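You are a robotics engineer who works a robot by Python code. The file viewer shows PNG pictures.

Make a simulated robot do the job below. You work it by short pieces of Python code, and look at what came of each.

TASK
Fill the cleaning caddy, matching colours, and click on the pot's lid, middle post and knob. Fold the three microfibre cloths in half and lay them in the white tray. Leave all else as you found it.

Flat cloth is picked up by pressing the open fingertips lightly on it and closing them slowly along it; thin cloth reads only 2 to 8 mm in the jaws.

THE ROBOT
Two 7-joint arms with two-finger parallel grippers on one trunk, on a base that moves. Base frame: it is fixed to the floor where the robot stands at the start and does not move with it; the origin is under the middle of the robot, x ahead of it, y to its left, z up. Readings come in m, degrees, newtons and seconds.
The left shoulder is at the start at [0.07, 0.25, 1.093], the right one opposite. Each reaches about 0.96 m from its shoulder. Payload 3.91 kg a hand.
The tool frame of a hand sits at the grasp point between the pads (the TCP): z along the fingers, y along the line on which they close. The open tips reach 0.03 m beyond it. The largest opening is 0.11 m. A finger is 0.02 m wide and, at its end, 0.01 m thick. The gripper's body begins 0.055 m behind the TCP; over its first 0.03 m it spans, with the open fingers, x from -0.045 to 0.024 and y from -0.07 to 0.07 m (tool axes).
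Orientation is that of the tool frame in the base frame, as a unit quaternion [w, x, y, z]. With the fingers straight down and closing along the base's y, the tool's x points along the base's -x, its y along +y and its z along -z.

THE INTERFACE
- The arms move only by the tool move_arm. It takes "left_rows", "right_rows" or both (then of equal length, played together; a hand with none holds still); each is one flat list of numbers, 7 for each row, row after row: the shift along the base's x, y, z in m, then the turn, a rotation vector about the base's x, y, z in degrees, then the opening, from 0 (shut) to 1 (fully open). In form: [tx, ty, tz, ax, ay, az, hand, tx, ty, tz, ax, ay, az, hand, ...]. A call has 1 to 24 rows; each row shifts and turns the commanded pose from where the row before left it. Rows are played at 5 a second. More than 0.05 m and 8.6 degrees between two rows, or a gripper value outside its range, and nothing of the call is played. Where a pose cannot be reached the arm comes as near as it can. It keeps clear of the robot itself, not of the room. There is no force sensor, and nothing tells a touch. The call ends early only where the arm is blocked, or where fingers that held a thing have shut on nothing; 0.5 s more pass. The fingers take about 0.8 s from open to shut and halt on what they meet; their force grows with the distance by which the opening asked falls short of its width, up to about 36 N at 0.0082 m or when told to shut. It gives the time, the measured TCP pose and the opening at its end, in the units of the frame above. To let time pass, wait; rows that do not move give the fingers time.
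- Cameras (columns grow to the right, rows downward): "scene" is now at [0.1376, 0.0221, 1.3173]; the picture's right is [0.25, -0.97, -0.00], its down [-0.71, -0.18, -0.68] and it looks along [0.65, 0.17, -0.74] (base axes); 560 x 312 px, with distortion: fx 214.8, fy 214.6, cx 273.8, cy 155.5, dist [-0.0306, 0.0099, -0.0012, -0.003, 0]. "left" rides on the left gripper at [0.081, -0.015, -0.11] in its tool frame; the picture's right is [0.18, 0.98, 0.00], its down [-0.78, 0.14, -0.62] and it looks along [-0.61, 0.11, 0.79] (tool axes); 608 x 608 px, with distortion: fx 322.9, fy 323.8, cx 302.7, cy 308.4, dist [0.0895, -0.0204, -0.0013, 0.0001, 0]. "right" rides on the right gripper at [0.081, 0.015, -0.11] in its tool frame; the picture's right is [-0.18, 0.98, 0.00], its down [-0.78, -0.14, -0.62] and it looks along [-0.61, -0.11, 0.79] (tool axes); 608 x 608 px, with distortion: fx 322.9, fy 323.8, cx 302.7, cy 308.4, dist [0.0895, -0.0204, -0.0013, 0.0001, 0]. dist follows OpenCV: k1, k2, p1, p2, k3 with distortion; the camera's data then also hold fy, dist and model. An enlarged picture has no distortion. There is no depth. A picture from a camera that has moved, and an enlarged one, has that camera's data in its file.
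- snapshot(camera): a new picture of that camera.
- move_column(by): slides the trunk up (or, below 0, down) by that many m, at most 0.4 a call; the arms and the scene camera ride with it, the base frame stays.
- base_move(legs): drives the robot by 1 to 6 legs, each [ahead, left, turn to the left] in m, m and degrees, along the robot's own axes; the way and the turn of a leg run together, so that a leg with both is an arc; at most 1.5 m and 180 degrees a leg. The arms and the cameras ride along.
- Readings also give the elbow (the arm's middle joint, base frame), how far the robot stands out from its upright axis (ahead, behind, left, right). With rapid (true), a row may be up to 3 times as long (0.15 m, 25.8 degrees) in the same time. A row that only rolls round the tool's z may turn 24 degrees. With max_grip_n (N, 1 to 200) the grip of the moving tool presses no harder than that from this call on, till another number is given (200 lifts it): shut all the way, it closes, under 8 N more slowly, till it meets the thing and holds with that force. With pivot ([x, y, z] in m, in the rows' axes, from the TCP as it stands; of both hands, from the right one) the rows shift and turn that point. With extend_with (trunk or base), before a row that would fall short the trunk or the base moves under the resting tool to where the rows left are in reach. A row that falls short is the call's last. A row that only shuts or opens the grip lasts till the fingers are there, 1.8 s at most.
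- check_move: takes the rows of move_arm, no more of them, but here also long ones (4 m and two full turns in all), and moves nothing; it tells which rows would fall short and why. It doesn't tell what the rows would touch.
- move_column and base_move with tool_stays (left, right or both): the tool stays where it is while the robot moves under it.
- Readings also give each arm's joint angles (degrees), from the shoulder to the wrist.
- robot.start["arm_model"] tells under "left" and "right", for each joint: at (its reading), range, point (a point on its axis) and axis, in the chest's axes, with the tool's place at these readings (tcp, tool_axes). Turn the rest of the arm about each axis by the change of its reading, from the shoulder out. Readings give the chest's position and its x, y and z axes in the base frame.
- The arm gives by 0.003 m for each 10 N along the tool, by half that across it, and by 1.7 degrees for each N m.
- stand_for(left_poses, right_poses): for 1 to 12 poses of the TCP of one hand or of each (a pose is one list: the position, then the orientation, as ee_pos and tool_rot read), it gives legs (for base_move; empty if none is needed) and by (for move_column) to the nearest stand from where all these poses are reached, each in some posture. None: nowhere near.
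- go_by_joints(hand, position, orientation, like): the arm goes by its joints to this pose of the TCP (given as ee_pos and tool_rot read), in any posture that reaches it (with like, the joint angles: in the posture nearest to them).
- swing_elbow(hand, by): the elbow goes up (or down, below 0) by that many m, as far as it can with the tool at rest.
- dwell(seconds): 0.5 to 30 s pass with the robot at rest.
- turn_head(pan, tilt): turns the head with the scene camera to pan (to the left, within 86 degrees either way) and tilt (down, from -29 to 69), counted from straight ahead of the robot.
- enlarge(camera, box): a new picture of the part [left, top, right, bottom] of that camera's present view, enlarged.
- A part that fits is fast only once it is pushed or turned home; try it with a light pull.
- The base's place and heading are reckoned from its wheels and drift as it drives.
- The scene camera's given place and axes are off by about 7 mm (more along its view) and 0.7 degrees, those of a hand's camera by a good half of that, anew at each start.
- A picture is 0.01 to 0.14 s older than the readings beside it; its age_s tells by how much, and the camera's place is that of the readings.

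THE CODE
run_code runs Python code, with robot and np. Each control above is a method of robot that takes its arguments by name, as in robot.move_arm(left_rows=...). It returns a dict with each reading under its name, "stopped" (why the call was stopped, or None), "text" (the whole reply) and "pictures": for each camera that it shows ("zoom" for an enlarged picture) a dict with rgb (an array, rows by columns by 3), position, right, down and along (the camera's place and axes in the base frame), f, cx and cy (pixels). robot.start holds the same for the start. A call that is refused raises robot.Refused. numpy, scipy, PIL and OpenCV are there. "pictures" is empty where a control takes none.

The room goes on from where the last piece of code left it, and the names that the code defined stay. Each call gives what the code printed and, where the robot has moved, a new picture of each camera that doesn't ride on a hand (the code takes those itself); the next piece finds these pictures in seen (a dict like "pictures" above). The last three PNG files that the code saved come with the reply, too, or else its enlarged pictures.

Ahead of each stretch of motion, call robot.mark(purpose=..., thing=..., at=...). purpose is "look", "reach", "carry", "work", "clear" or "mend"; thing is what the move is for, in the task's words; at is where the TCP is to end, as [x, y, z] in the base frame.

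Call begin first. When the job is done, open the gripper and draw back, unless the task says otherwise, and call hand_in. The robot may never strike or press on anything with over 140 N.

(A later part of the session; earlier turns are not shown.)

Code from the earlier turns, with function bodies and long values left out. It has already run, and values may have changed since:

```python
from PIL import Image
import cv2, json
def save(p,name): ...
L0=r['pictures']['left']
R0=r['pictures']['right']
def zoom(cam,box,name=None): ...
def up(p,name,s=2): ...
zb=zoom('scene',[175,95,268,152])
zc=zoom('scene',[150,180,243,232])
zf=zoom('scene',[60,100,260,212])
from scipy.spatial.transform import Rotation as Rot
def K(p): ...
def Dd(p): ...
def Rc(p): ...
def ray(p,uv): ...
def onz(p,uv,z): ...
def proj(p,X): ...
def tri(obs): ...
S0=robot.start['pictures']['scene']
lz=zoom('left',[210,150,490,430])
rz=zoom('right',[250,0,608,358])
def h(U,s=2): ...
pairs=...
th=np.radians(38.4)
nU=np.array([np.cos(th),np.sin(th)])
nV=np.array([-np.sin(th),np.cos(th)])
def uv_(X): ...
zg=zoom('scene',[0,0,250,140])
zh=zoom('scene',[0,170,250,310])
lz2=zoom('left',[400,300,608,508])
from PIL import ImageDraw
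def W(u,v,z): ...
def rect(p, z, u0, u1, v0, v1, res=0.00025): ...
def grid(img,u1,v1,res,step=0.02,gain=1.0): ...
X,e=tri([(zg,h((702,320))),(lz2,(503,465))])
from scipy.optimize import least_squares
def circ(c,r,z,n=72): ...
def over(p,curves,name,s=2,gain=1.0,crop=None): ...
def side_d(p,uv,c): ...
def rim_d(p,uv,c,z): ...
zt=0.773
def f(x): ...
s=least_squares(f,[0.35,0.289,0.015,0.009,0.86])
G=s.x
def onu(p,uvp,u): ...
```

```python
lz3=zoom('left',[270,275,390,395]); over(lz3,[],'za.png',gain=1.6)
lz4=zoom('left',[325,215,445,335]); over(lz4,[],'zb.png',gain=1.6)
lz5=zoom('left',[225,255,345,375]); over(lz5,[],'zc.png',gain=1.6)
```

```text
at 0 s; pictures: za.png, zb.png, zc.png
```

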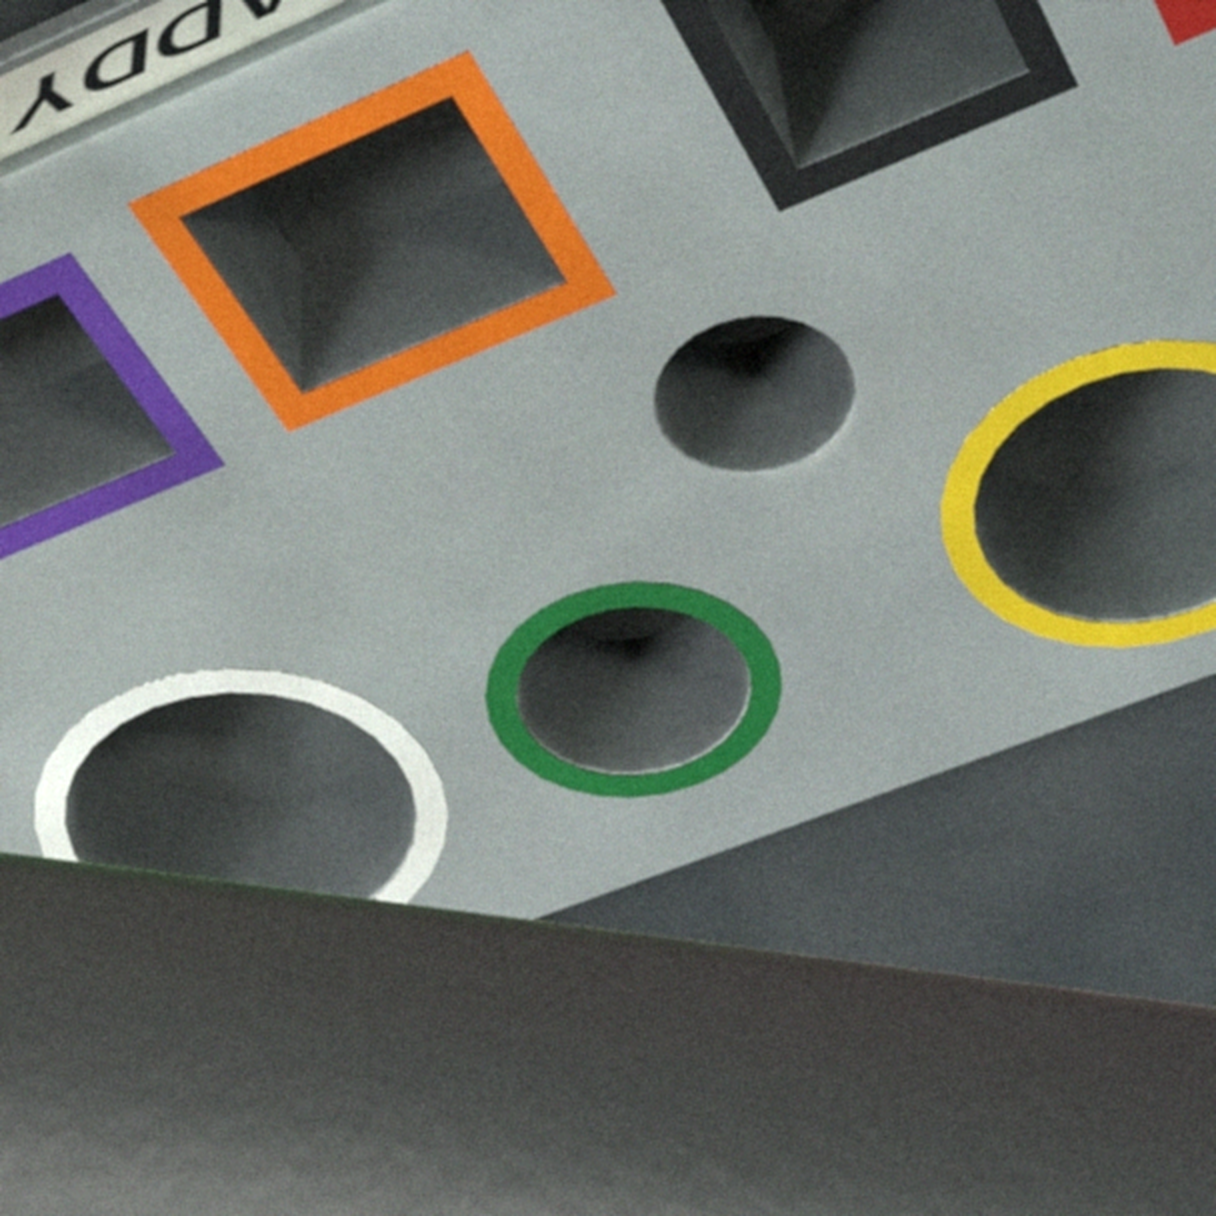

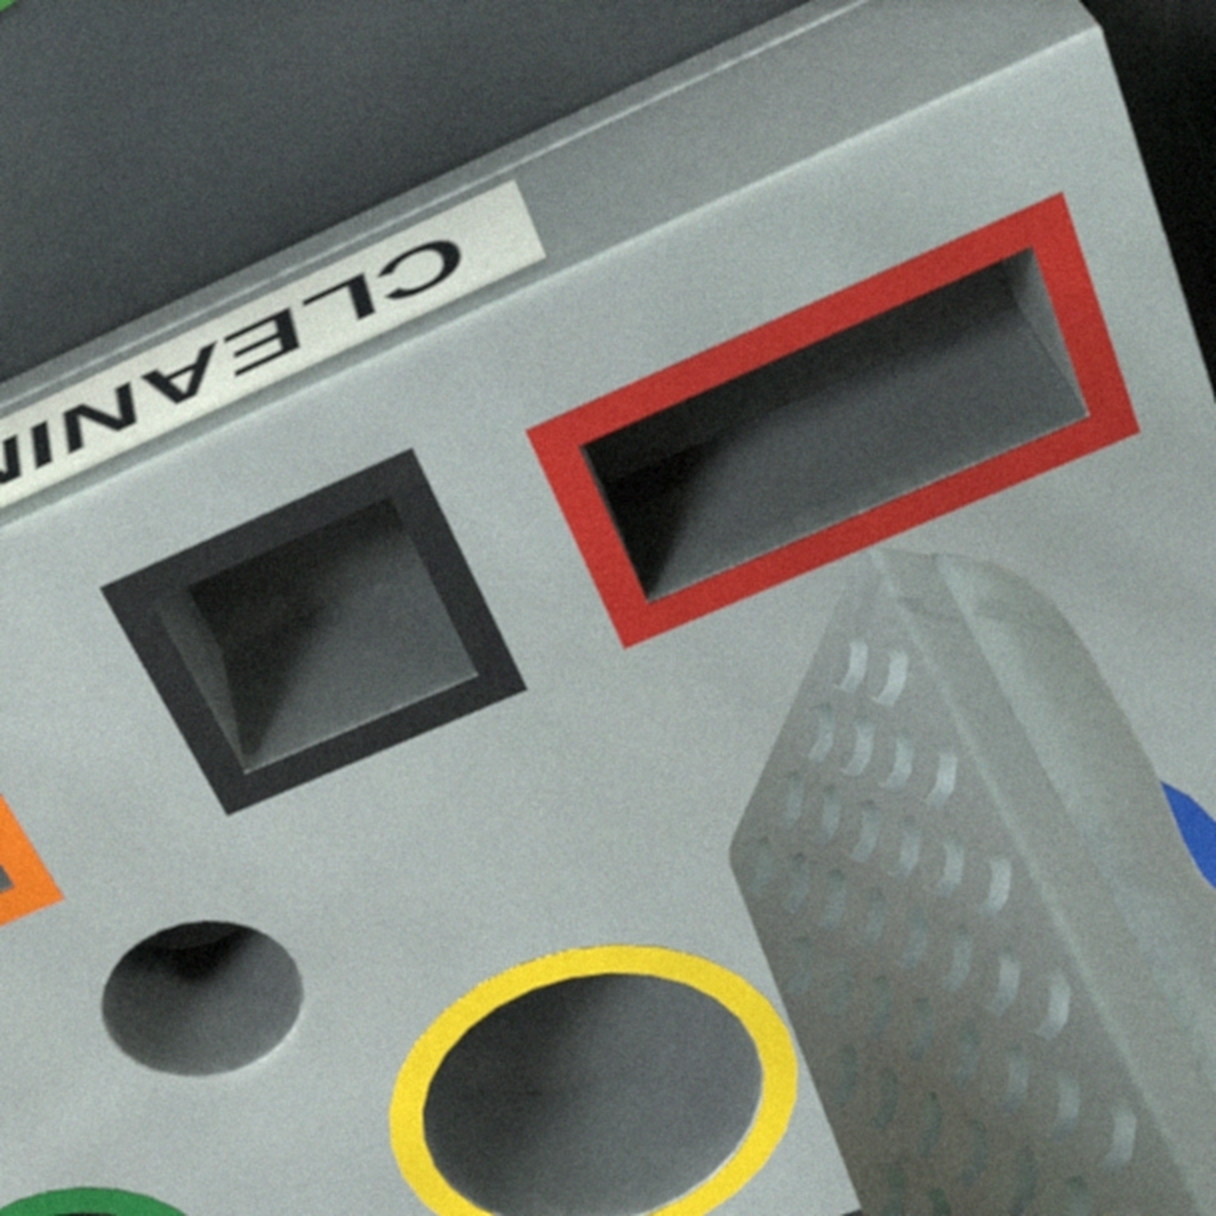

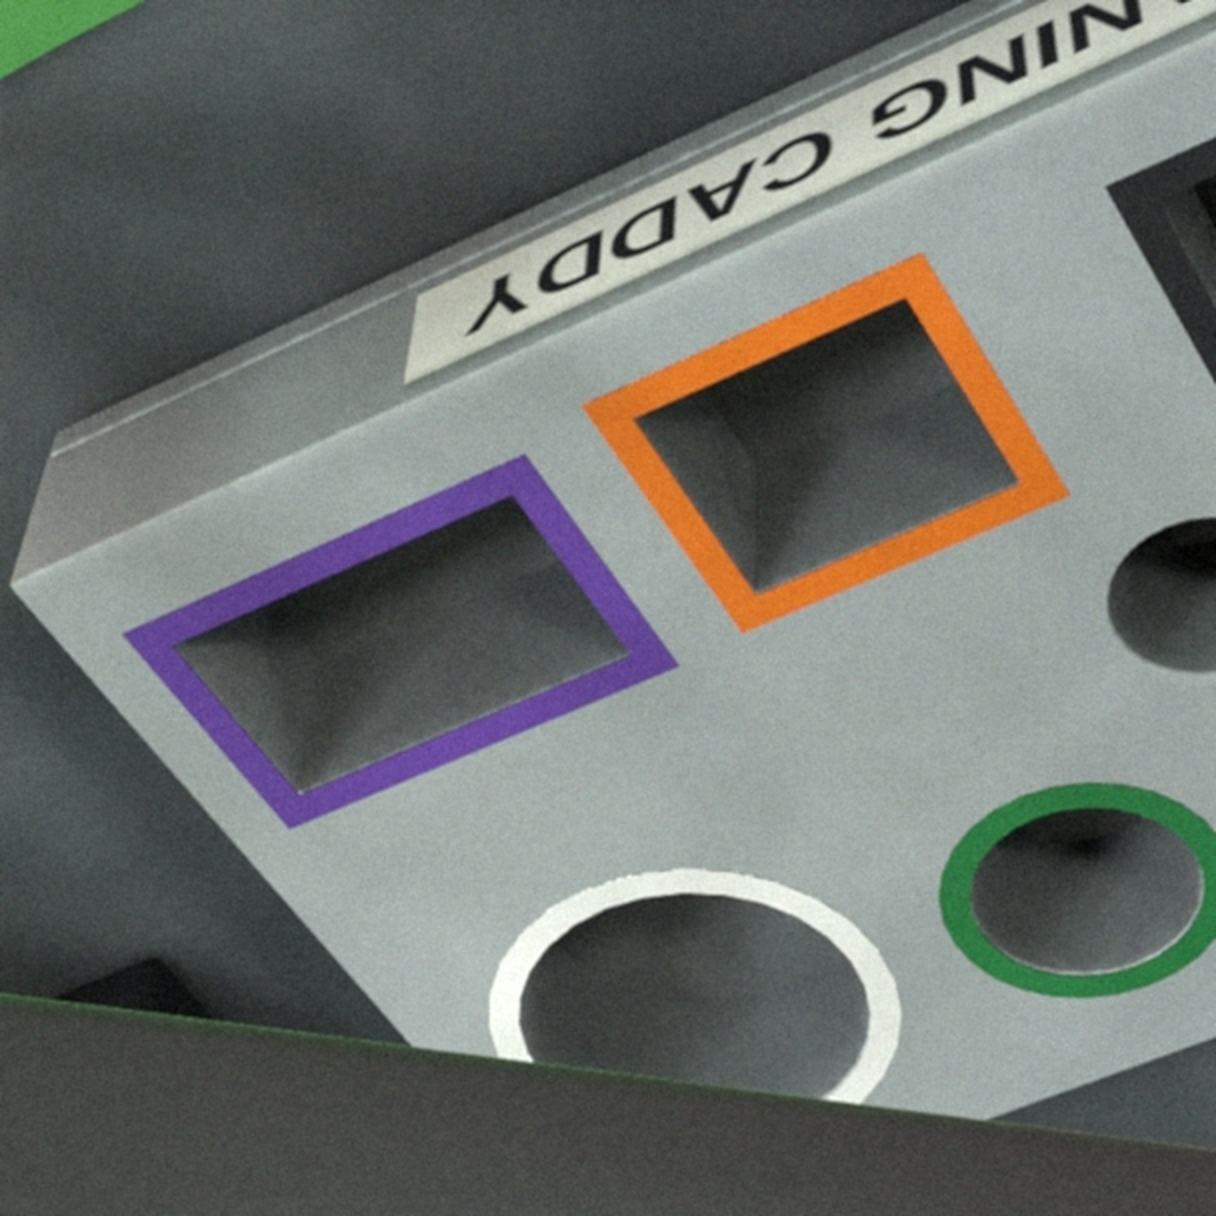

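```python
RD=np.diag([-1.,1,-1])
def ori(yaw,pitch=0,roll=0):
    # pitch>0: finger tips point away from the camera side (wrist nearer the robot)
    return (Rot.from_euler('z',yaw,degrees=True)*Rot.from_euler('y',-pitch,degrees=True)*Rot.from_euler('x',roll,degrees=True)).as_matrix()@RD
def q2R(q): return Rot.from_quat([q[1],q[2],q[3],q[0]]).as_matrix()
def R2q(R): q=Rot.from_matrix(R).as_quat(); return [q[3],q[0],q[1],q[2]]
ST=dict(robot.start)
def meas(hd): return np.array(ST[hd+'_ee_pos']),q2R(ST[hd+'_tool_rot'])
CMD={hd:[*meas(hd),1.0] for hd in('left','right')}
def upd(r):
    for k,v in r.items():
        if k not in('pictures',): ST[k]=v
    return r
def resync(hd): CMD[hd][0],CMD[hd][1]=meas(hd)
def dense(start,wps,blend=0.03):
    P=[start]+[w for w in wps]; pts=[];rots=[];ops=[]
    for a,b in zip(P[:-1],P[1:]):
        rv=Rot.from_matrix(b[1]@a[1].T).as_rotvec()
        L=max(np.linalg.norm(b[0]-a[0]),np.degrees(np.linalg.norm(rv))*0.0056,1e-4); n=max(int(L/0.0005),1)
        for t in np.arange(n)/n:
            pts.append(a[0]+(b[0]-a[0])*t); rots.append(Rot.from_rotvec(rv*t).as_matrix()@a[1]); ops.append(a[2]+(b[2]-a[2])*t)
    pts.append(P[-1][0]);rots.append(P[-1][1]);ops.append(P[-1][2])
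    pts=np.array(pts); k=int(blend/0.0005)
    if k>0 and len(wps)>1:
        cs=np.vstack([np.zeros(3),np.cumsum(pts,0)]); out=pts.copy(); N=len(pts)
        for i in range(N):
            m=min(k,i,N-1-i); out[i]=(cs[i+m+1]-cs[i-m])/(2*m+1)
        pts=out
    return pts,rots,np.array(ops)
def prof(n):
    if n<=2: return np.arange(1,n+1)/n
    w=np.ones(n); w[0]=w[-1]=0.5
    if n>=7: w[0]=w[-1]=0.35; w[1]=w[-2]=0.75
    return np.cumsum(w)/w.sum()
def norm_wps(hd,wps):
    out=[];prev=CMD[hd]
    for w in wps:
        w=list(w)+[None]*(3-len(w))
        w=[np.array(w[0],float) if w[0] is not None else prev[0], w[1] if w[1] is not None else prev[1], w[2] if w[2] is not None else prev[2]]
        out.append(w);prev=w
    return out
def nrows(D,step):
    L=len(D[0])*0.0005; n=1
    while np.max(np.diff(np.r_[0,prof(n)]))*L>step: n+=1
    return n
def mkrows(start,D,n):
    pts,rots,ops=D; idx=np.round(prof(n)*(len(pts)-1)).astype(int); rows=[];p,R=start[0],start[1]
    for i in idx:
        rows.append([*(pts[i]-p),*np.degrees(Rot.from_matrix(rots[i]@R.T).as_rotvec()),float(np.clip(ops[i],0,1))]); p,R=pts[i],rots[i]
    return np.array(rows)
def report(hd):
    p,R=meas(hd); e=p-CMD[hd][0]; er=np.degrees(Rot.from_matrix(R@CMD[hd][1].T).as_rotvec())
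    print(hd,'at',p,'uv',uv_(p)[:2],'err mm',(e*1000).round(1),'deg',er.round(2),'gap',ST[hd+'_finger_gap'],'t',ST['time'])
def go(left=None,right=None,step=0.045,blend=0.03,check=False,n=None,quiet=False,**kw):
    H={k:norm_wps(k,v) for k,v in(('left',left),('right',right)) if v is not None}
    D={k:dense(CMD[k],v,blend) for k,v in H.items()}
    n=n or max(nrows(d,step) for d in D.values())
    rows={k:mkrows(CMD[k],D[k],n) for k in H}
    if check:
        m=min(n,24); rr={k+'_rows':mkrows(CMD[k],D[k],m).ravel().tolist() for k in H}
        r=robot.check_move(**rr); print(n,'rows:',r['text'][:900]); return r
    for i in range(0,n,24):
        r=upd(robot.move_arm(**{k+'_rows':v[i:i+24].ravel().tolist() for k,v in rows.items()},**kw))
        if r['stopped']:
            print('STOPPED',r['stopped']); print(r['text'])
            for k in H: resync(k); CMD[k][2]=H[k][-1][2]
            return r
    for k in H:
        CMD[k]=[H[k][-1][0].copy(),H[k][-1][1].copy(),H[k][-1][2]]
        if not quiet: report(k)
    return r
def grip(hd,o,**kw):
    hs=[hd] if isinstance(hd,str) else hd
    r=upd(robot.move_arm(**{k+'_rows':[0,0,0,0,0,0,o] for k in hs},**kw))
    for k in hs: CMD[k][2]=o; report(k)
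    if r['stopped']: print('STOPPED',r['stopped'])
    return r
YAW=38.4
gp=np.array([0.3483,0.2873,0.848])
go(left=[(gp+[0,0,0.075],ori(YAW),0.65),(gp,),(gp+[0,0,0.07],),(W(0.837,-0.181,0.92),),(W(0.837,-0.181,0.854),)],check=True)
```

```text
21 rows: every row is in reach
at 0 s; pictures: scene
```

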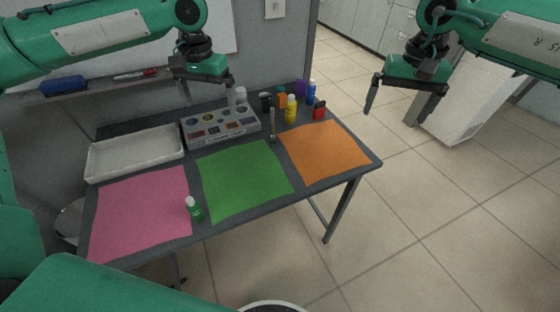

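```python
robot.mark(purpose='reach',thing='green bottle',at=gp.tolist())
go(left=[(gp+[0.02,0,0.11],ori(YAW),0.7),(gp+[0,0,0.068],ori(YAW),0.6)])
L1=robot.snapshot(camera='left')['pictures']['left']
over(L1,[circ(G,G[2],zt),circ(G,G[3],G[4])],'za.png')
S1=zoom('scene',[140,150,260,240]); over(S1,[],'zb.png')
print({k:v for k,v in ST.items() if k not in('text','arm_model')})
```

```text
left at [0.3483 0.287  0.9163] uv [0.4512 0.0086] err mm [ 0.  -0.3  0.3] deg [ 0.11  0.04 -0.12] gap 0.066 t 2.1
{'stopped': None, 'time': 2.1, 'left_ee_pos': [0.3483, 0.287, 0.9163], 'left_tool_rot': [0.0, -0.328, 0.945, 0.001], 'left_finger_gap': 0.066, 'left_joint angles': [102.0, 73.3, -99.7, 144.0, 93.2, -88.4, 108.6], 'left_elbow': [0.201, 0.628, 1.118], 'right_ee_pos': [0.5984, -0.138, 1.0327], 'right_tool_rot': [-0.004, 0.001, 1.0, 0.0], 'right_finger_gap': 0.1102, 'right_joint angles': [104.7, 33.3, -90.9, 94.3, -76.8, 96.2, -118.2], 'right_elbow': [0.4041, -0.453, 1.181], 'trunk travel left (down, up)': [-0.528, 0.412], 'robot x, y, heading': [0.0011, 0.0011, -0.2], 'stands out': [0.65, 0.29, 0.7, 0.52], 'chest position': [0.0037, 0.001, 1.0928], 'chest axes': [[1.0, 0.0, -0.0034], [0.0, 1.0, -0.0007], [0.0034, 0.0007, 1.0]], 'head pan, tilt': [14.5, 47.2], 'pictures': {'scene': {'position': array([0.1376, 0.0221, 1.3173]), 'right': array([ 0.2508, -0.968 , -0.0004]), 'down': array([-0.7129, -0.1844, -0.6766]), 'along': array([ 0.6549,  0.17  , -0.7363]), 'f': 214.8, 'cx': 273.8, 'cy': 155.5, 'fy': 214.6, 'dist': array([-0.0306,  0.0099, -0.0012, -0.003 ,  0.    ]), 'model': 'radial', 'age_s': 0.108, 'rgb': array([[[120, 126, 126],
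        [122, 127, 124],
        [123, 126, 124],
        ...,
        [ 68, 145, 120],
        [ 69, 145, 119],
        [ 71, 146, 122]],

       [[121, 125, 124],
        [121, 125, 122],
        [122, 126, 123],
        ...,
        [ 65, 140, 115],
        [ 67, 142, 118],
        [ 68, 144, 120]],

       [[119, 123, 124],
        [123, 126, 124],
        [122, 127, 123],
        ...,
        [ 62, 135, 112],
        [ 64, 138, 115],
        [ 67, 139, 118]],

       ...,

       [[ 44, 101,  81],
        [ 42, 100,  79],
        [ 41,  99,  78],
        ...,
        [ 95,  90,  76],
        [ 97,  88,  75],
        [101,  94,  83]],

       [[ 41,  97,  79],
        [ 43,  98,  81],
        [ 44,  99,  82],
        ...,
        [ 95,  90,  76],
        [ 97,  89,  78],
        [ 98,  93,  80]],

       [[ 45, 101,  82],
        [ 44, 101,  81],
        [ 45,  97,  80],
        ...,
        [ 94,  89,  75],
        [100,  92,  80],
        [ 93,  87,  73]]], shape=(312, 560, 3), dtype=uint8)}, 'right': {'position': array([ 0.5184, -0.1242,  1.1434]), 'right': array([0.1794, 0.9838, 0.0002]), 'down': array([ 0.7809, -0.1425,  0.6082]), 'along': array([ 0.5984, -0.109 , -0.7938]), 'f': 322.9, 'cx': 302.7, 'cy': 308.4, 'fy': 323.8, 'dist': array([ 0.0895, -0.0204, -0.0013,  0.0001,  0.    ]), 'model': 'radial', 'age_s': 0.12, 'rgb': array([[[161, 134, 109],
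        [165, 136, 110],
        [163, 134, 107],
        ...,
        [ 69, 105,  51],
        [ 68, 104,  51],
        [ 68, 103,  50]],

       [[163, 136, 109],
        [163, 135, 108],
        [163, 134, 108],
        ...,
        [ 70, 106,  52],
        [ 69, 103,  51],
        [ 68, 103,  51]],

       [[163, 136, 108],
        [163, 135, 108],
        [163, 135, 110],
        ...,
        [ 71, 107,  53],
        [ 68, 105,  51],
        [ 69, 104,  51]],

       ...,

       [[ 42,  71,  51],
        [ 39,  70,  49],
        [ 41,  71,  51],
        ...,
        [ 60,  91,  68],
        [ 60,  91,  68],
        [ 60,  90,  67]],

       [[ 39,  70,  49],
        [ 39,  71,  50],
        [ 40,  71,  50],
        ...,
        [ 60,  90,  67],
        [ 58,  88,  65],
        [ 60,  89,  66]],

       [[ 43,  74,  52],
        [ 43,  74,  52],
        [ 39,  71,  49],
        ...,
        [ 60,  90,  67],
        [ 60,  89,  66],
        [ 62,  90,  66]]], shape=(608, 608, 3), dtype=uint8)}, 'left': {'position': array([0.4574, 0.282 , 1.138 ]), 'right': array([-0.1756,  0.9845, -0.0061]), 'down': array([0.7726, 0.1417, 0.6188]), 'along': array([ 0.6101,  0.104 , -0.7855]), 'f': 322.9, 'cx': 302.7, 'cy': 308.4, 'fy': 323.8, 'dist': array([ 0.0895, -0.0204, -0.0013,  0.0001,  0.    ]), 'model': 'radial', 'age_s': 0.088, 'rgb': array([[[ 70,  74,  75],
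        [ 70,  76,  77],
        [ 72,  76,  77],
        ...,
        [152,  91, 110],
        [152,  91, 113],
        [153,  92, 113]],

       [[ 73,  78,  79],
        [ 71,  77,  76],
        [ 70,  77,  74],
        ...,
        [152,  90, 111],
        [152,  91, 113],
        [152,  90, 112]],

       [[ 74,  79,  81],
        [ 70,  77,  77],
        [ 67,  75,  74],
        ...,
        [153,  91, 111],
        [151,  88, 111],
        [150,  89, 109]],

       ...,

       [[ 73, 143, 118],
        [ 74, 146, 119],
        [ 75, 148, 121],
        ...,
        [ 53, 117,  92],
        [ 52, 114,  89],
        [ 54, 120,  96]],

       [[ 73, 143, 119],
        [ 73, 144, 118],
        [ 73, 146, 117],
        ...,
        [ 55, 117,  93],
        [ 51, 114,  89],
        [ 55, 118,  95]],

       [[ 67, 137, 113],
        [ 66, 140, 113],
        [ 70, 142, 116],
        ...,
        [ 54, 116,  91],
        [ 51, 113,  89],
        [ 50, 114,  87]]], shape=(608, 608, 3), dtype=uint8)}}, "left joints allow a turn about the tool's z of": [280.0, -60.0]}
at 2 s; pictures: scene, za.png, zb.png
```

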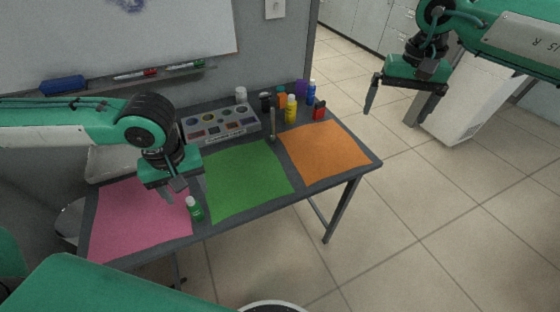

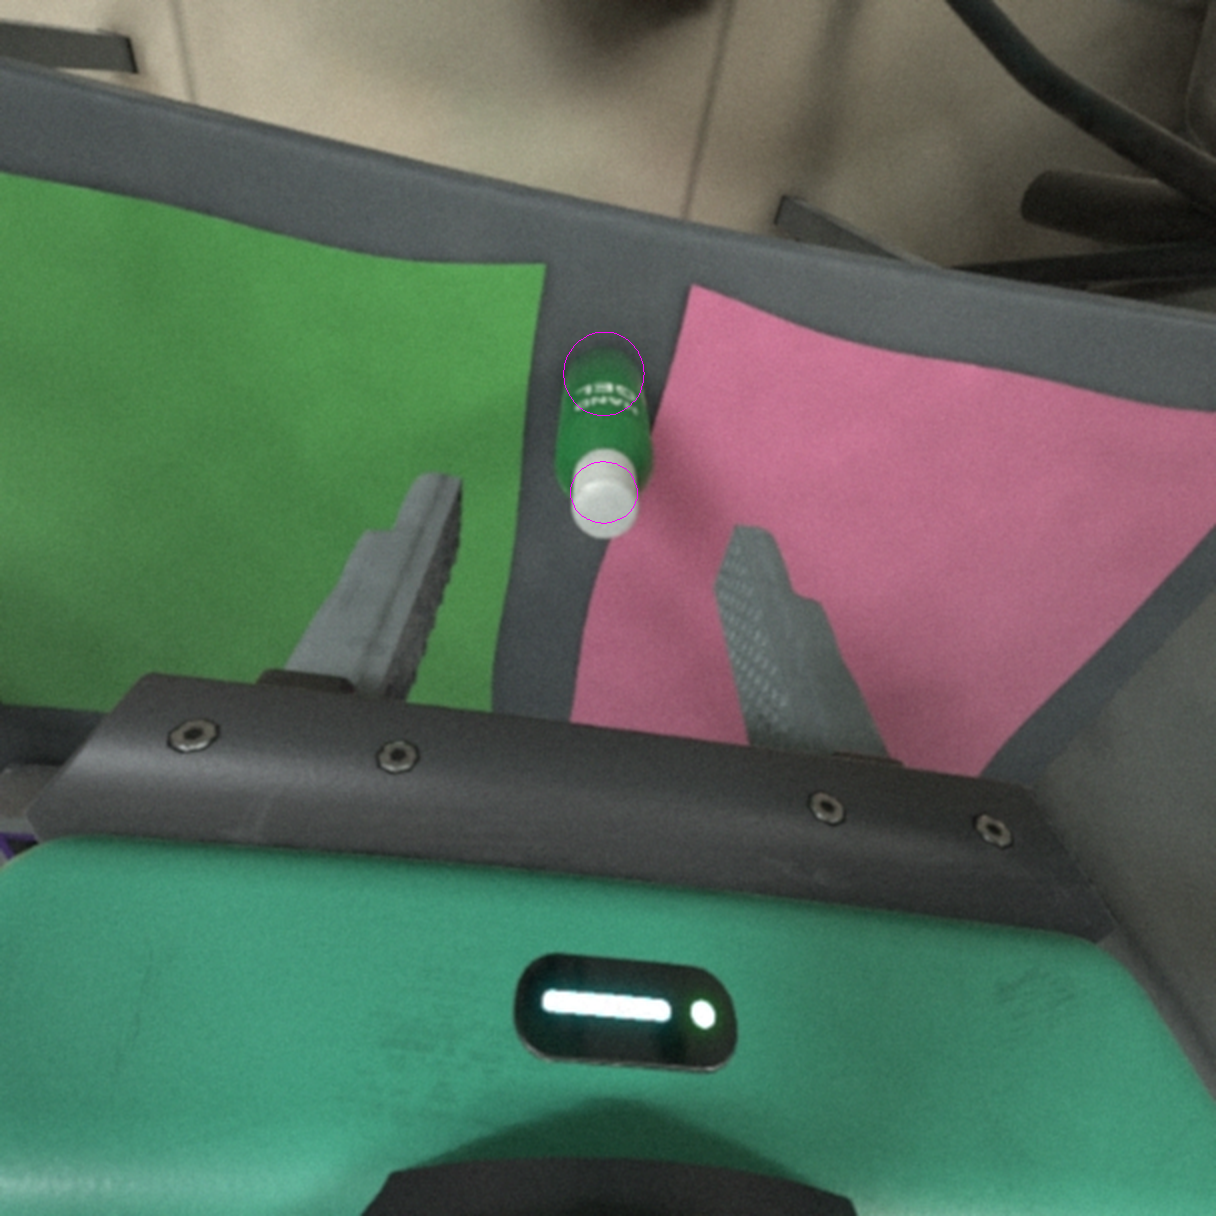

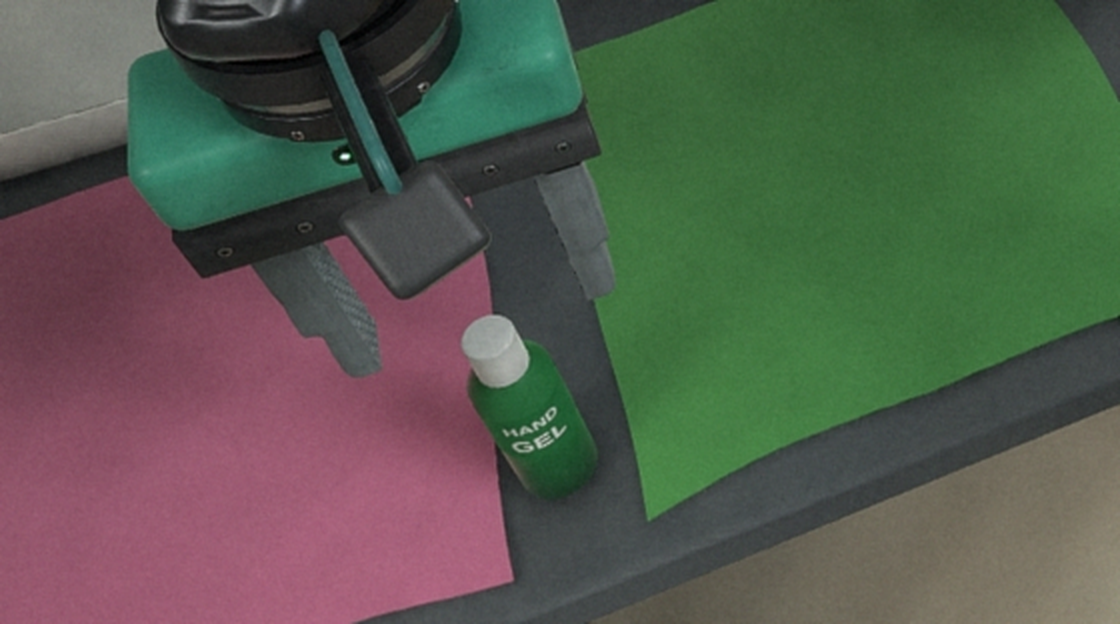

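```python
ST.pop('pictures',None); ST.pop('arm_model',None)
def cap(hd,box=None):
    p=robot.snapshot(camera=hd)['pictures'][hd] if box is None else zoom(hd,box)
    p=dict(p)
    if hd!='scene':
        p['tcp'],p['R']=meas(hd); p['gap']=ST[hd+'_finger_gap']; p['hd']=hd
    return p
def T2B(p,X): return np.array(X)@p['R'].T+p['tcp']
def tips(p):
    g=p['gap']/2; return [T2B(p,[[0.01,s*g,-0.01],[0.01,s*g,0.03],[-0.01,s*g,0.03],[-0.01,s*g,-0.01]]) for s in(1,-1)]
L1z=cap('left',[190,150,410,370]); over(L1z,tips(L1z)+[circ(G,G[2],zt),circ(G,G[3],G[4])],'za.png',gain=1.2)
print((L1z['position']-L1z['tcp'])@L1z['R'], Rc(L1z).T@L1z['R'])
S1b=cap('scene',[150,40,300,124]); over(S1b,[],'zb.png')
```

```text
[ 0.0797 -0.0139 -0.1098] [[ 0.1784  0.984  -0.0007]
 [-0.7759  0.1402 -0.6151]
 [-0.6051  0.1102  0.7885]]
at 2 s; pictures: za.png, zb.png
```

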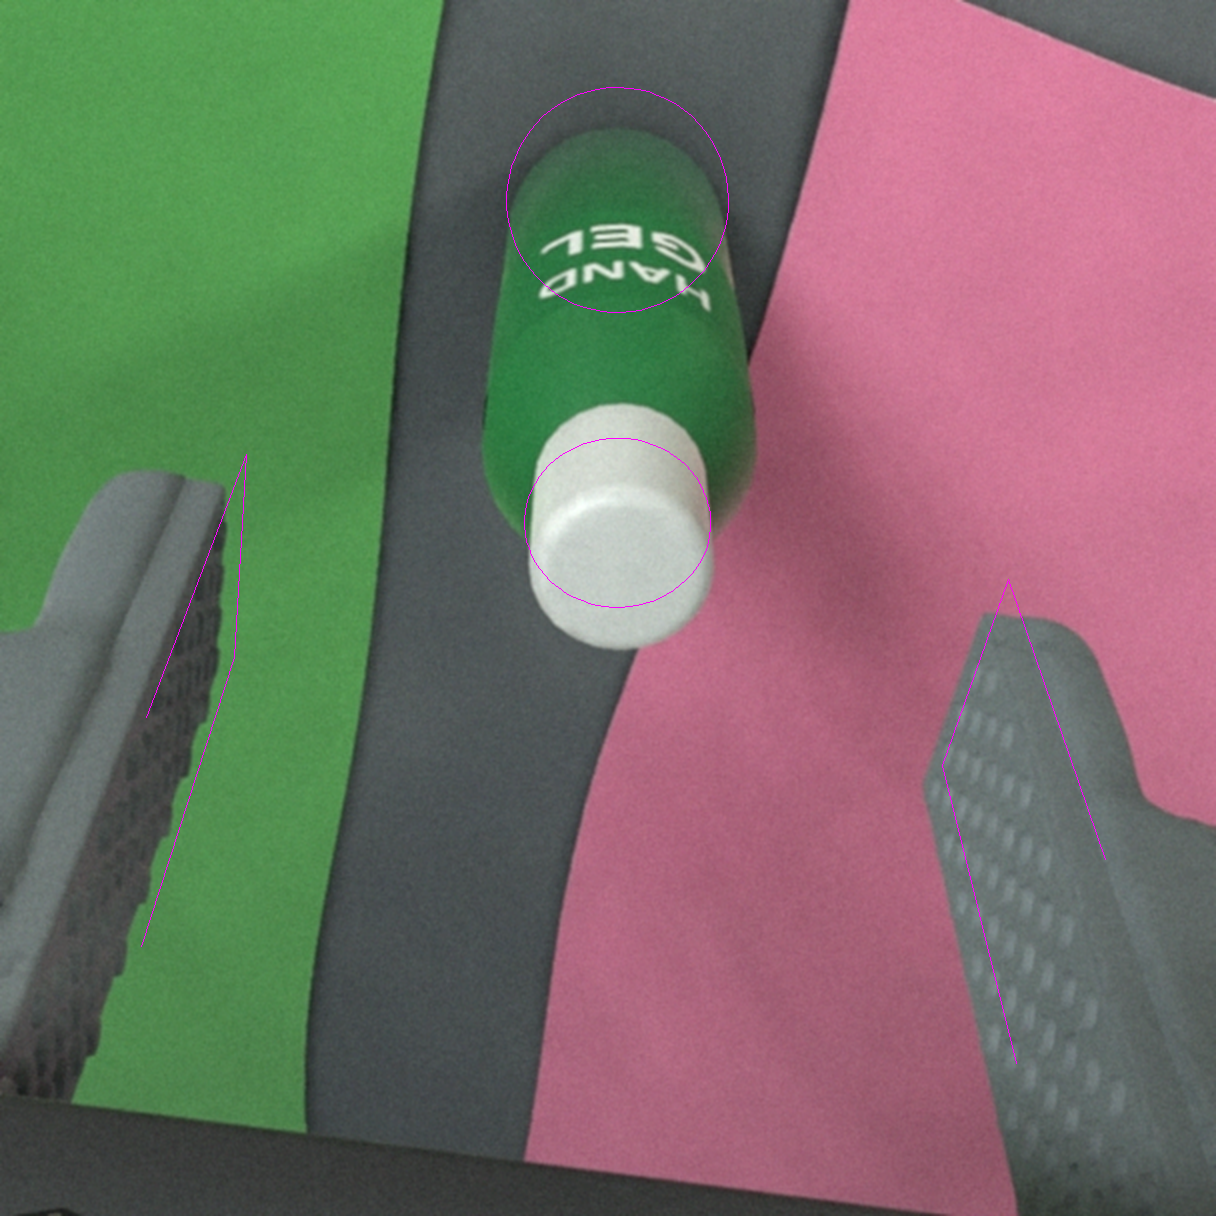

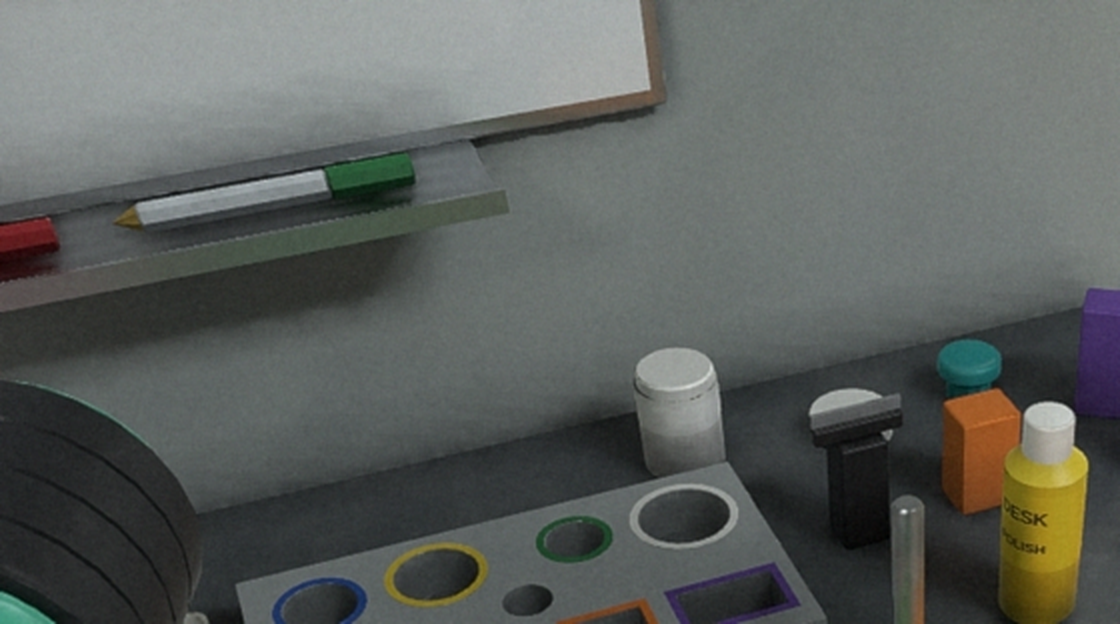

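```python
for p in (L0,lz,lz2,lz3,lz4,lz5):
    p['tcp']=np.array(robot.start['left_ee_pos']);p['R']=q2R(robot.start['left_tool_rot']);p['gap']=0.1102;p['hd']='left'
for p in (R0,rz):
    p['tcp']=np.array(robot.start['right_ee_pos']);p['R']=q2R(robot.start['right_tool_rot']);p['gap']=0.1102;p['hd']='right'
CAL={'left':np.zeros(6),'right':np.zeros(6),'scene':np.zeros(6)}
def cor(p,c=None):
    hd=p.get('hd','scene'); c=CAL[hd] if c is None else c
    q=dict(p); R=Rc(p)@Rot.from_rotvec(c[3:]).as_matrix()
    q['position']=np.array(p['position'])+Rc(p)@c[:3]; q['right'],q['down'],q['along']=R.T
    return q
fo={'left':[(L1z,(986,612),1,1),(L1z,(923,790),-1,1),(L1z,(225,486),1,-1),(L1z,(217,675),-1,-1),(lz4,(873,548),1,1),(lz4,(729,855),-1,1)]}
def fres(c,hd,w=0.01,dg=0):
    R=[]
    for p,U,sx,sy in fo[hd]:
        X=T2B(p,[sx*w,sy*(p['gap']/2+dg),0.03]); q=cor(p,c); R+=list((proj(q,X)-h(U))/p['f']*np.linalg.norm(X-q['position'])*1000)
    return np.array(R)
s=least_squares(lambda x:fres(np.r_[x[:3],0,0,0],'left',x[3]),[0,0,0,0.01],x_scale=0.001); print(s.x,s.fun.round(2))
s2=least_squares(lambda x:fres(np.r_[x[:3],0,0,0],'left',x[3],x[4]),[0,0,0,0.01,0],x_scale=0.001); print(s2.x,s2.fun.round(2))
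CAL['left'][:3]=s.x[:3]
q=cor(L1z)
def f(x):
    c=x[:2];r,rc,zc_,z0=x[2:6]; R=[]
    for U in [(507,235),(494,335),(484,415),(727,240),(741,315),(753,400)]: R.append(side_d(q,h(U),c)-r)
    for U in [(620,128),(560,146),(680,147),(522,187),(713,190)]: R.append(rim_d(q,h(U),c,z0)-r)
    for U in [(622,649),(560,626),(685,625),(530,565),(713,565)]: R.append(rim_d(q,h(U),c,zc_)-rc)
    R.append((z0-zt)*10)
    return R
s=least_squares(f,[0.35,0.289,0.015,0.009,0.86,0.773]); print(s.x,(s.fun*1000).round(2))
print('in tool',(np.r_[s.x[:2],0.848]-q['tcp'])@q['R'])
for k,a,b in [('grNL',(648,521),(545,264)),('pinkNR',(514,581),(692,284))]:
    L1['hd']='left'; print(k,*tri([(S1,h(a)),(cor(L1),h(b))]))
print('ledge R',uv_(onu(S1b,h((506,191)),0.91)),uv_(onu(S1b,h((472,141)),0.98)))
```

```text
[ 0.0018 -0.0022 -0.0001  0.0095] [ 0.02 -0.2   0.22 -0.48  0.03  0.03 -0.11  0.29 -0.22  0.08  0.07  0.27]
[ 0.0018 -0.0023  0.0009  0.0095 -0.0002] [-0.05 -0.21  0.15 -0.49  0.05  0.03 -0.1   0.29 -0.16  0.09  0.13  0.28]
[0.3488 0.2908 0.0152 0.009  0.8668 0.773 ] [ 0.25  0.1  -0.03 -0.3   0.13  0.1   0.1  -0.01  0.08  0.02 -0.44  0.09 -0.25  0.13 -0.22  0.24  0.  ]
in tool [-0.0027  0.0025  0.0683]
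grNL [0.339  0.247  0.7611] [0.0006, 0.0006]
pinkNR [0.3035 0.2861 0.7625] [0.0009, 0.0009]
ledge R [ 0.91   -0.192   0.9656] [ 0.98   -0.1906  0.9633]
at 2 s; pictures: none, as the robot has not moved
```

```python
S1c=cap('scene',[262,110,392,200]); over(S1c,[],'za.png')
R0a=cap('right',[170,210,290,330]); over(R0a,tips(R0a),'zb.png',gain=1.3)
R0b=cap('right',[390,190,510,310]); over(R0b,tips(R0b),'zc.png',gain=1.3)
```

```text
at 2 s; pictures: za.png, zb.png, zc.png
```

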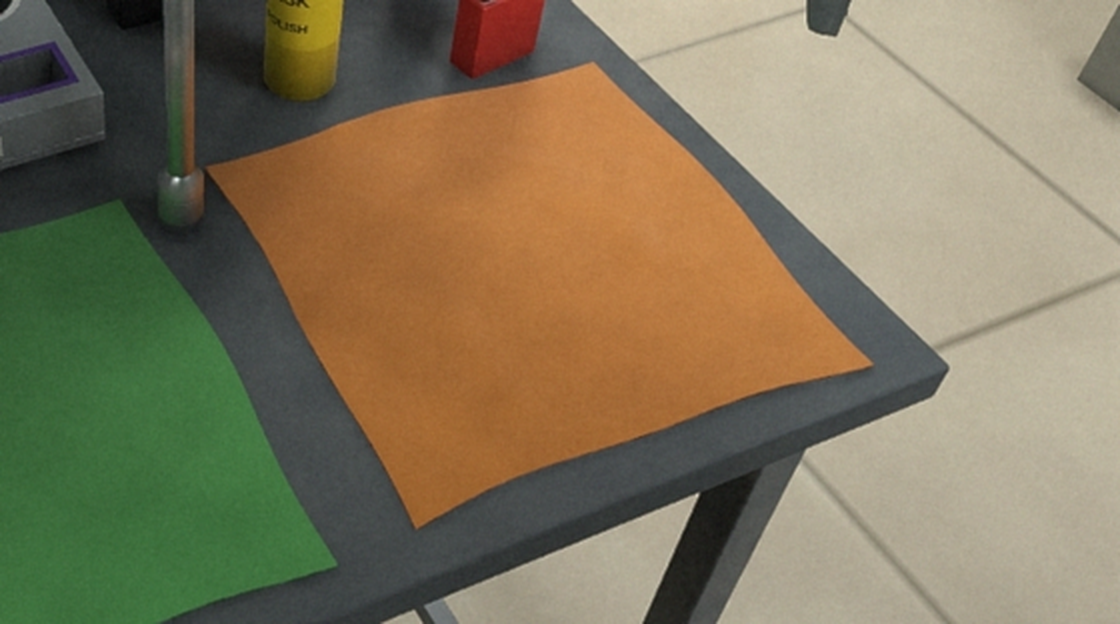

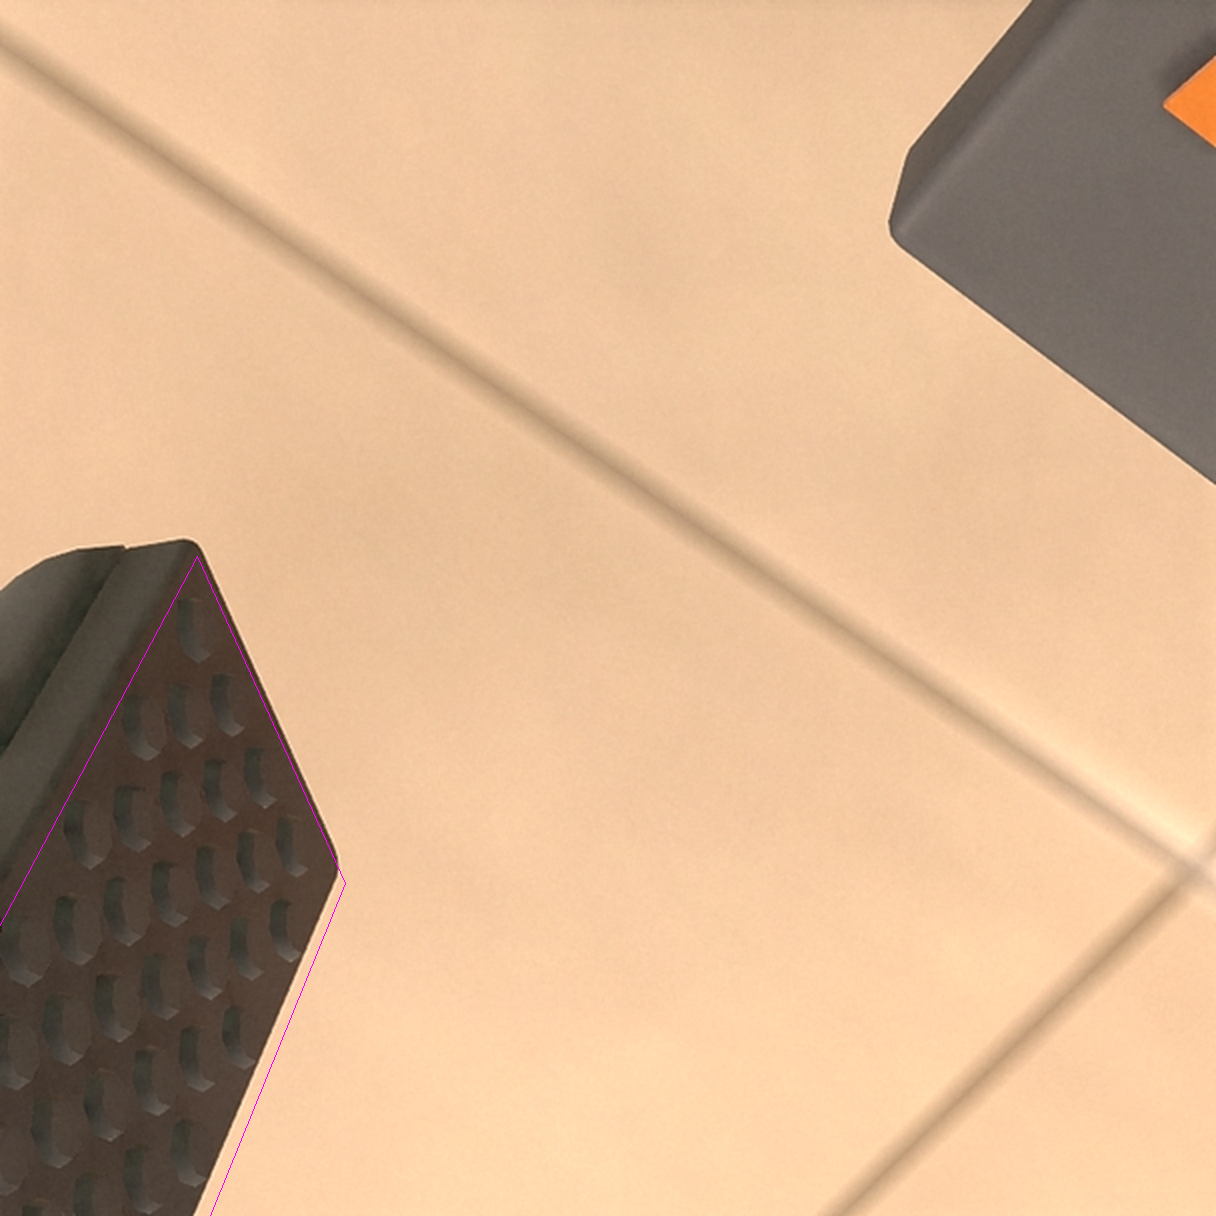

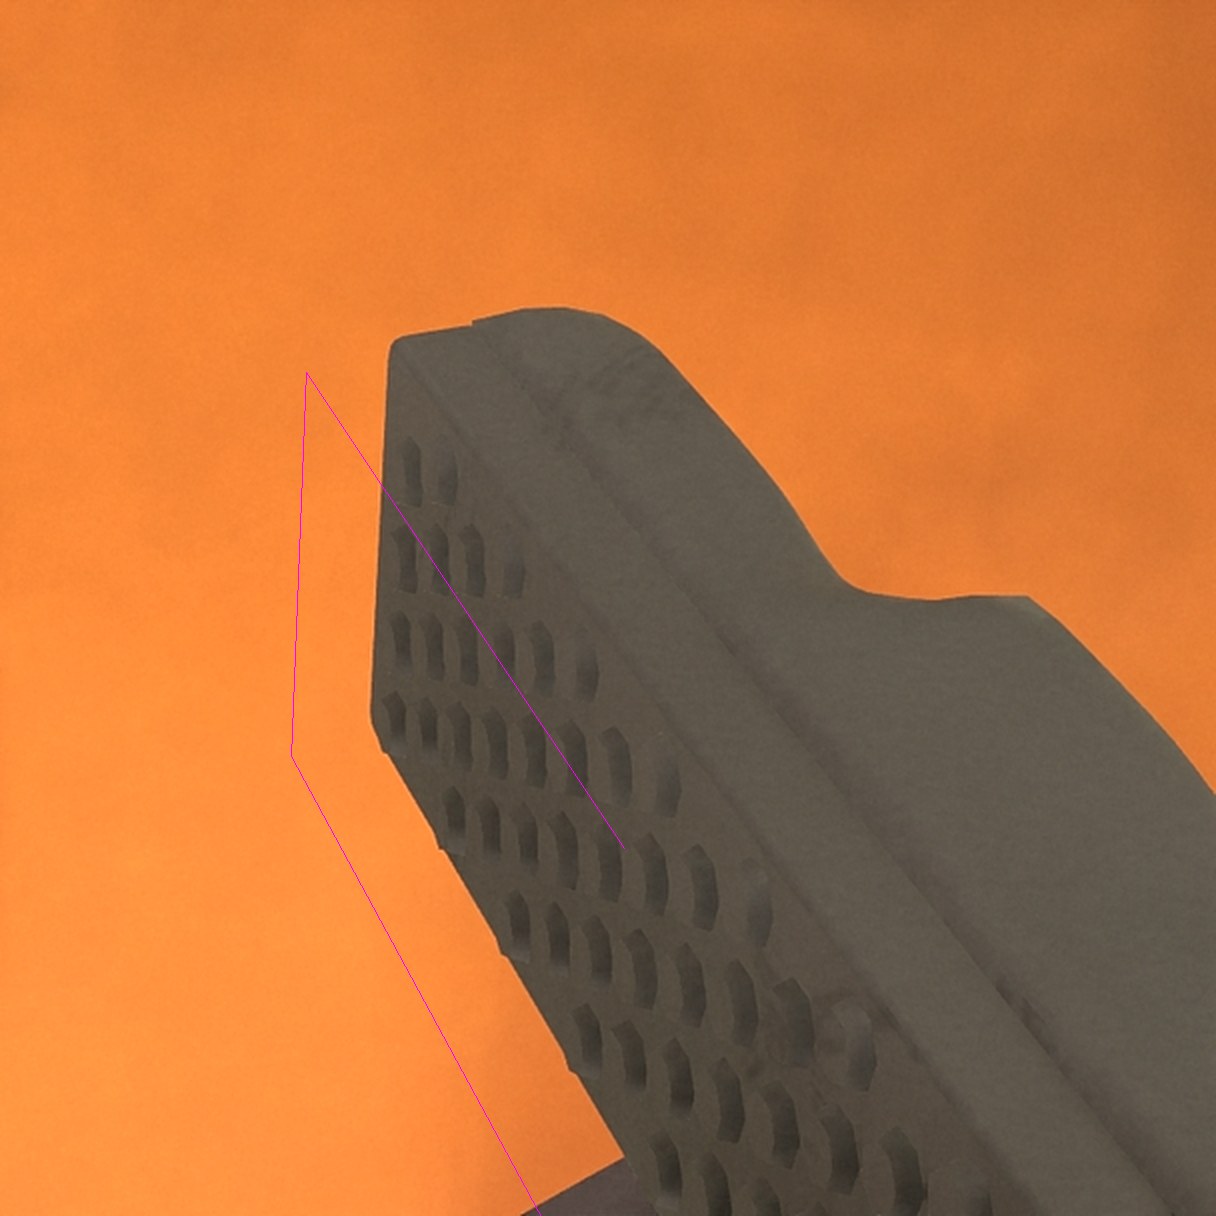

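```python
fo['right']=[(R0a,(196,538),1,-1),(R0a,(341,863),-1,-1),(R0b,(390,338),1,1),(R0b,(370,720),-1,1)]
L1['tcp'],L1['R'],L1['gap']=L1z['tcp'],L1z['R'],L1z['gap']
OBS=[]  # (name, level, picture, pixel, posekey)
def ob(name,lev,p,U,s=2): OBS.append((name,lev,p,h(U,s)))
for k,(a,b) in pairs.items():
    lev='table' if k.startswith('bot') else ('cloth' if k=='greenFR' else 'top')
    ob(k,lev,zb,a); ob(k,lev,lz,b)
ob('grNL','cloth',zc,(748,545));ob('grNL','cloth',L1,(545,264))
ob('pinkNR','cloth',S1,(514,581));ob('pinkNR','cloth',L1,(692,284))
ob('grFL','cloth',zf,(759,330));ob('grFL','cloth',lz,(845,77))
ob('grNR','cloth',S1c,(337,567));ob('grNR','cloth',L0,(19.5,27),1)
ob('pinkFR','cloth',zf,(692,356));ob('pinkFR','cloth',L0,(444,141),1)
for k,a,b in [('orFL',(205,167),(1186,698)),('orNL',(417,529),(801,1)),('orNR',(873,365),(127,722)),('orFR',(594,62),(567,1108))]:
    ob(k,'cloth',S1c,a); ob(k,'cloth',rz,b)
def pkey(p): return (p['hd'],)+tuple(np.round(np.array(p['tcp'])/0.01).astype(int)) if p.get('hd','scene')!='scene' else None
def shift(q,p,e):
    Rr=Rot.from_rotvec(e[3:]).as_matrix(); q=dict(q)
    q['position']=p['tcp']+e[:3]+Rr@(q['position']-p['tcp'])
    for k in('right','down','along'): q[k]=Rr@q[k]
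    return q
def BA(OBS,verbose=True):
    names=sorted({o[0] for o in OBS}); lev={o[0]:o[1] for o in OBS}; keys=sorted({pkey(o[2]) for o in OBS}-{None})
    X0={n:onz(*[(o[2],o[3]) for o in OBS if o[0]==n][0],0.807 if lev[n]=='top' else 0.773) for n in names}
    x0=np.r_[np.zeros(18),0.773,0.034,0.0095,0.0,np.zeros(6*len(keys)),np.concatenate([X0[n] for n in names])]
    def un(x):
        C={'scene':x[:6],'left':x[6:12],'right':x[12:18]}; E={k:x[22+6*i:28+6*i] for i,k in enumerate(keys)}
        o=22+6*len(keys); return C,E,{n:x[o+3*i:o+3*i+3] for i,n in enumerate(names)}
    def res(x):
        C,E,P=un(x); R=[]
        for n,l,p,uvp in OBS:
            hd=p.get('hd','scene'); q=cor(p,C[hd])
            if hd!='scene': q=shift(q,p,E[pkey(p)])
            R+=list((proj(q,P[n])-uvp)/0.6)
        for n in names:
            if lev[n]=='cloth': R.append((P[n][2]-x[18]-0.002)/0.001)
            if lev[n]=='table': R.append((P[n][2]-x[18])/0.0005)
            if lev[n]=='top': R.append((P[n][2]-x[18]-x[19])/0.0003)
        for hd in('left','right'):
            R+=list(fres(C[hd],hd,x[20],x[21])/0.25); R+=list(C[hd]/np.r_[[0.0025]*3,[np.radians(0.3)]*3])
        R+=list(C['scene']/np.r_[0.004,0.004,0.007,[np.radians(0.5)]*3]); R.append(x[21]/0.0007)
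        for k in keys: R+=list(E[k]/np.r_[[0.002]*3,[np.radians(0.2)]*3])
        return np.array(R)
    s=least_squares(res,x0,x_scale=0.001); C,E,P=un(s.x); cov=np.linalg.inv(s.jac.T@s.jac)
    if verbose:
        print('cost',s.cost,'n',len(s.fun),'zt',s.x[18],'+-',np.sqrt(cov[18,18]),'caddy h',s.x[19],'w,dg',s.x[20:22])
        for k in C: print(k,(C[k][:3]*1000).round(1),np.degrees(C[k][3:]).round(2))
        for k in E: print(k,(E[k][:3]*1000).round(1),np.degrees(E[k][3:]).round(2))
    return s,C,E,P
s,C,E,P=BA(OBS)
for n in P: print(n,uv_(P[n]))
print(np.abs(s.fun[:2*len(OBS)]).max())
```

```text
cost 30.84178548617461 n 167 zt 0.7704669657182895 +- 0.0030102996916778983 caddy h 0.03465712190001631 w,dg [0.0095 0.0001]
scene [-3.6 -5.3  7.6] [-0.67 -0.14 -0.14]
left [ 1.2 -1.1 -0.1] [ 0.38  0.21 -0.02]
right [-1.5  0.4  5.2] [-0.08 -0.04  0.04]
('left', np.int64(35), np.int64(29), np.int64(92)) [-1.3 -0.6 -0.5] [-0.01  0.03 -0.01]
('left', np.int64(54), np.int64(29), np.int64(103)) [ 0.2  0.  -2.9] [0.03 0.16 0.05]
('right', np.int64(60), np.int64(-14), np.int64(103)) [-0.1 -0.6  3. ] [ 0.02 -0.03 -0.04]
botFL [ 0.7172 -0.0051  0.7708]
botFR [ 0.7191 -0.2745  0.7708]
grFL [ 0.6664 -0.0148  0.7725]
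grNL [ 0.4144 -0.0155  0.7724]
grNR [ 0.4194 -0.2631  0.7713]
greenFR [ 0.6698 -0.2631  0.7713]
orFL [ 0.6733 -0.3144  0.7727]
orFR [ 0.6647 -0.5609  0.7727]
orNL [ 0.4224 -0.305   0.7714]
orNR [ 0.4149 -0.5513  0.7729]
pinkFR [0.662  0.0259 0.7725]
pinkNR [0.4114 0.0354 0.7725]
purFarL [ 0.7694 -0.205   0.8052]
purFarR [ 0.7695 -0.2652  0.8051]
purNearL [ 0.731  -0.2054  0.8051]
purNearR [ 0.7312 -0.2651  0.8052]
redFarL [ 0.765  -0.0134  0.8052]
redFarR [ 0.7654 -0.0739  0.8051]
redNearL [ 0.7331 -0.0135  0.8051]
redNearR [ 0.7331 -0.0736  0.8051]
topFL [ 0.7166 -0.0052  0.805 ]
topFR [ 0.7173 -0.2732  0.8051]
1.795276971930188
at 2 s; pictures: none, as the robot has not moved
```

```python
CAL={k:v.copy() for k,v in C.items()}; zt=0.7705
q=cor(L1z)
s=least_squares(f,[0.35,0.289,0.015,0.009,0.86,0.773]); print(s.x,(s.fun*1000).round(2)); G=s.x
gp=np.r_[G[:2],zt+0.074]
robot.mark(purpose='reach',thing='green bottle',at=gp.tolist())
go(left=[(gp,None,0.5)],step=0.03)
L2=cap('left',[190,150,410,370]); over(cor(L2),tips(L2)+[circ(G,G[2],zt),circ(G,G[3],G[4])],'za.png',gain=1.2)
L2f=cap('left'); over(L2f,[],'zb.png')
```

```text
[0.3487 0.2909 0.0153 0.009  0.8665 0.7705] [ 0.18  0.08 -0.02 -0.18  0.15  0.03  0.09 -0.07  0.14 -0.06 -0.32  0.08 -0.17  0.05 -0.08  0.11  0.  ]
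left at [0.3484 0.2907 0.8444] uv [0.4536 0.0114] err mm [-0.3 -0.2 -0.1] deg [ 0.07  0.15 -0.12] gap 0.0564 t 3.4
at 3 s; pictures: scene, za.png, zb.png
```

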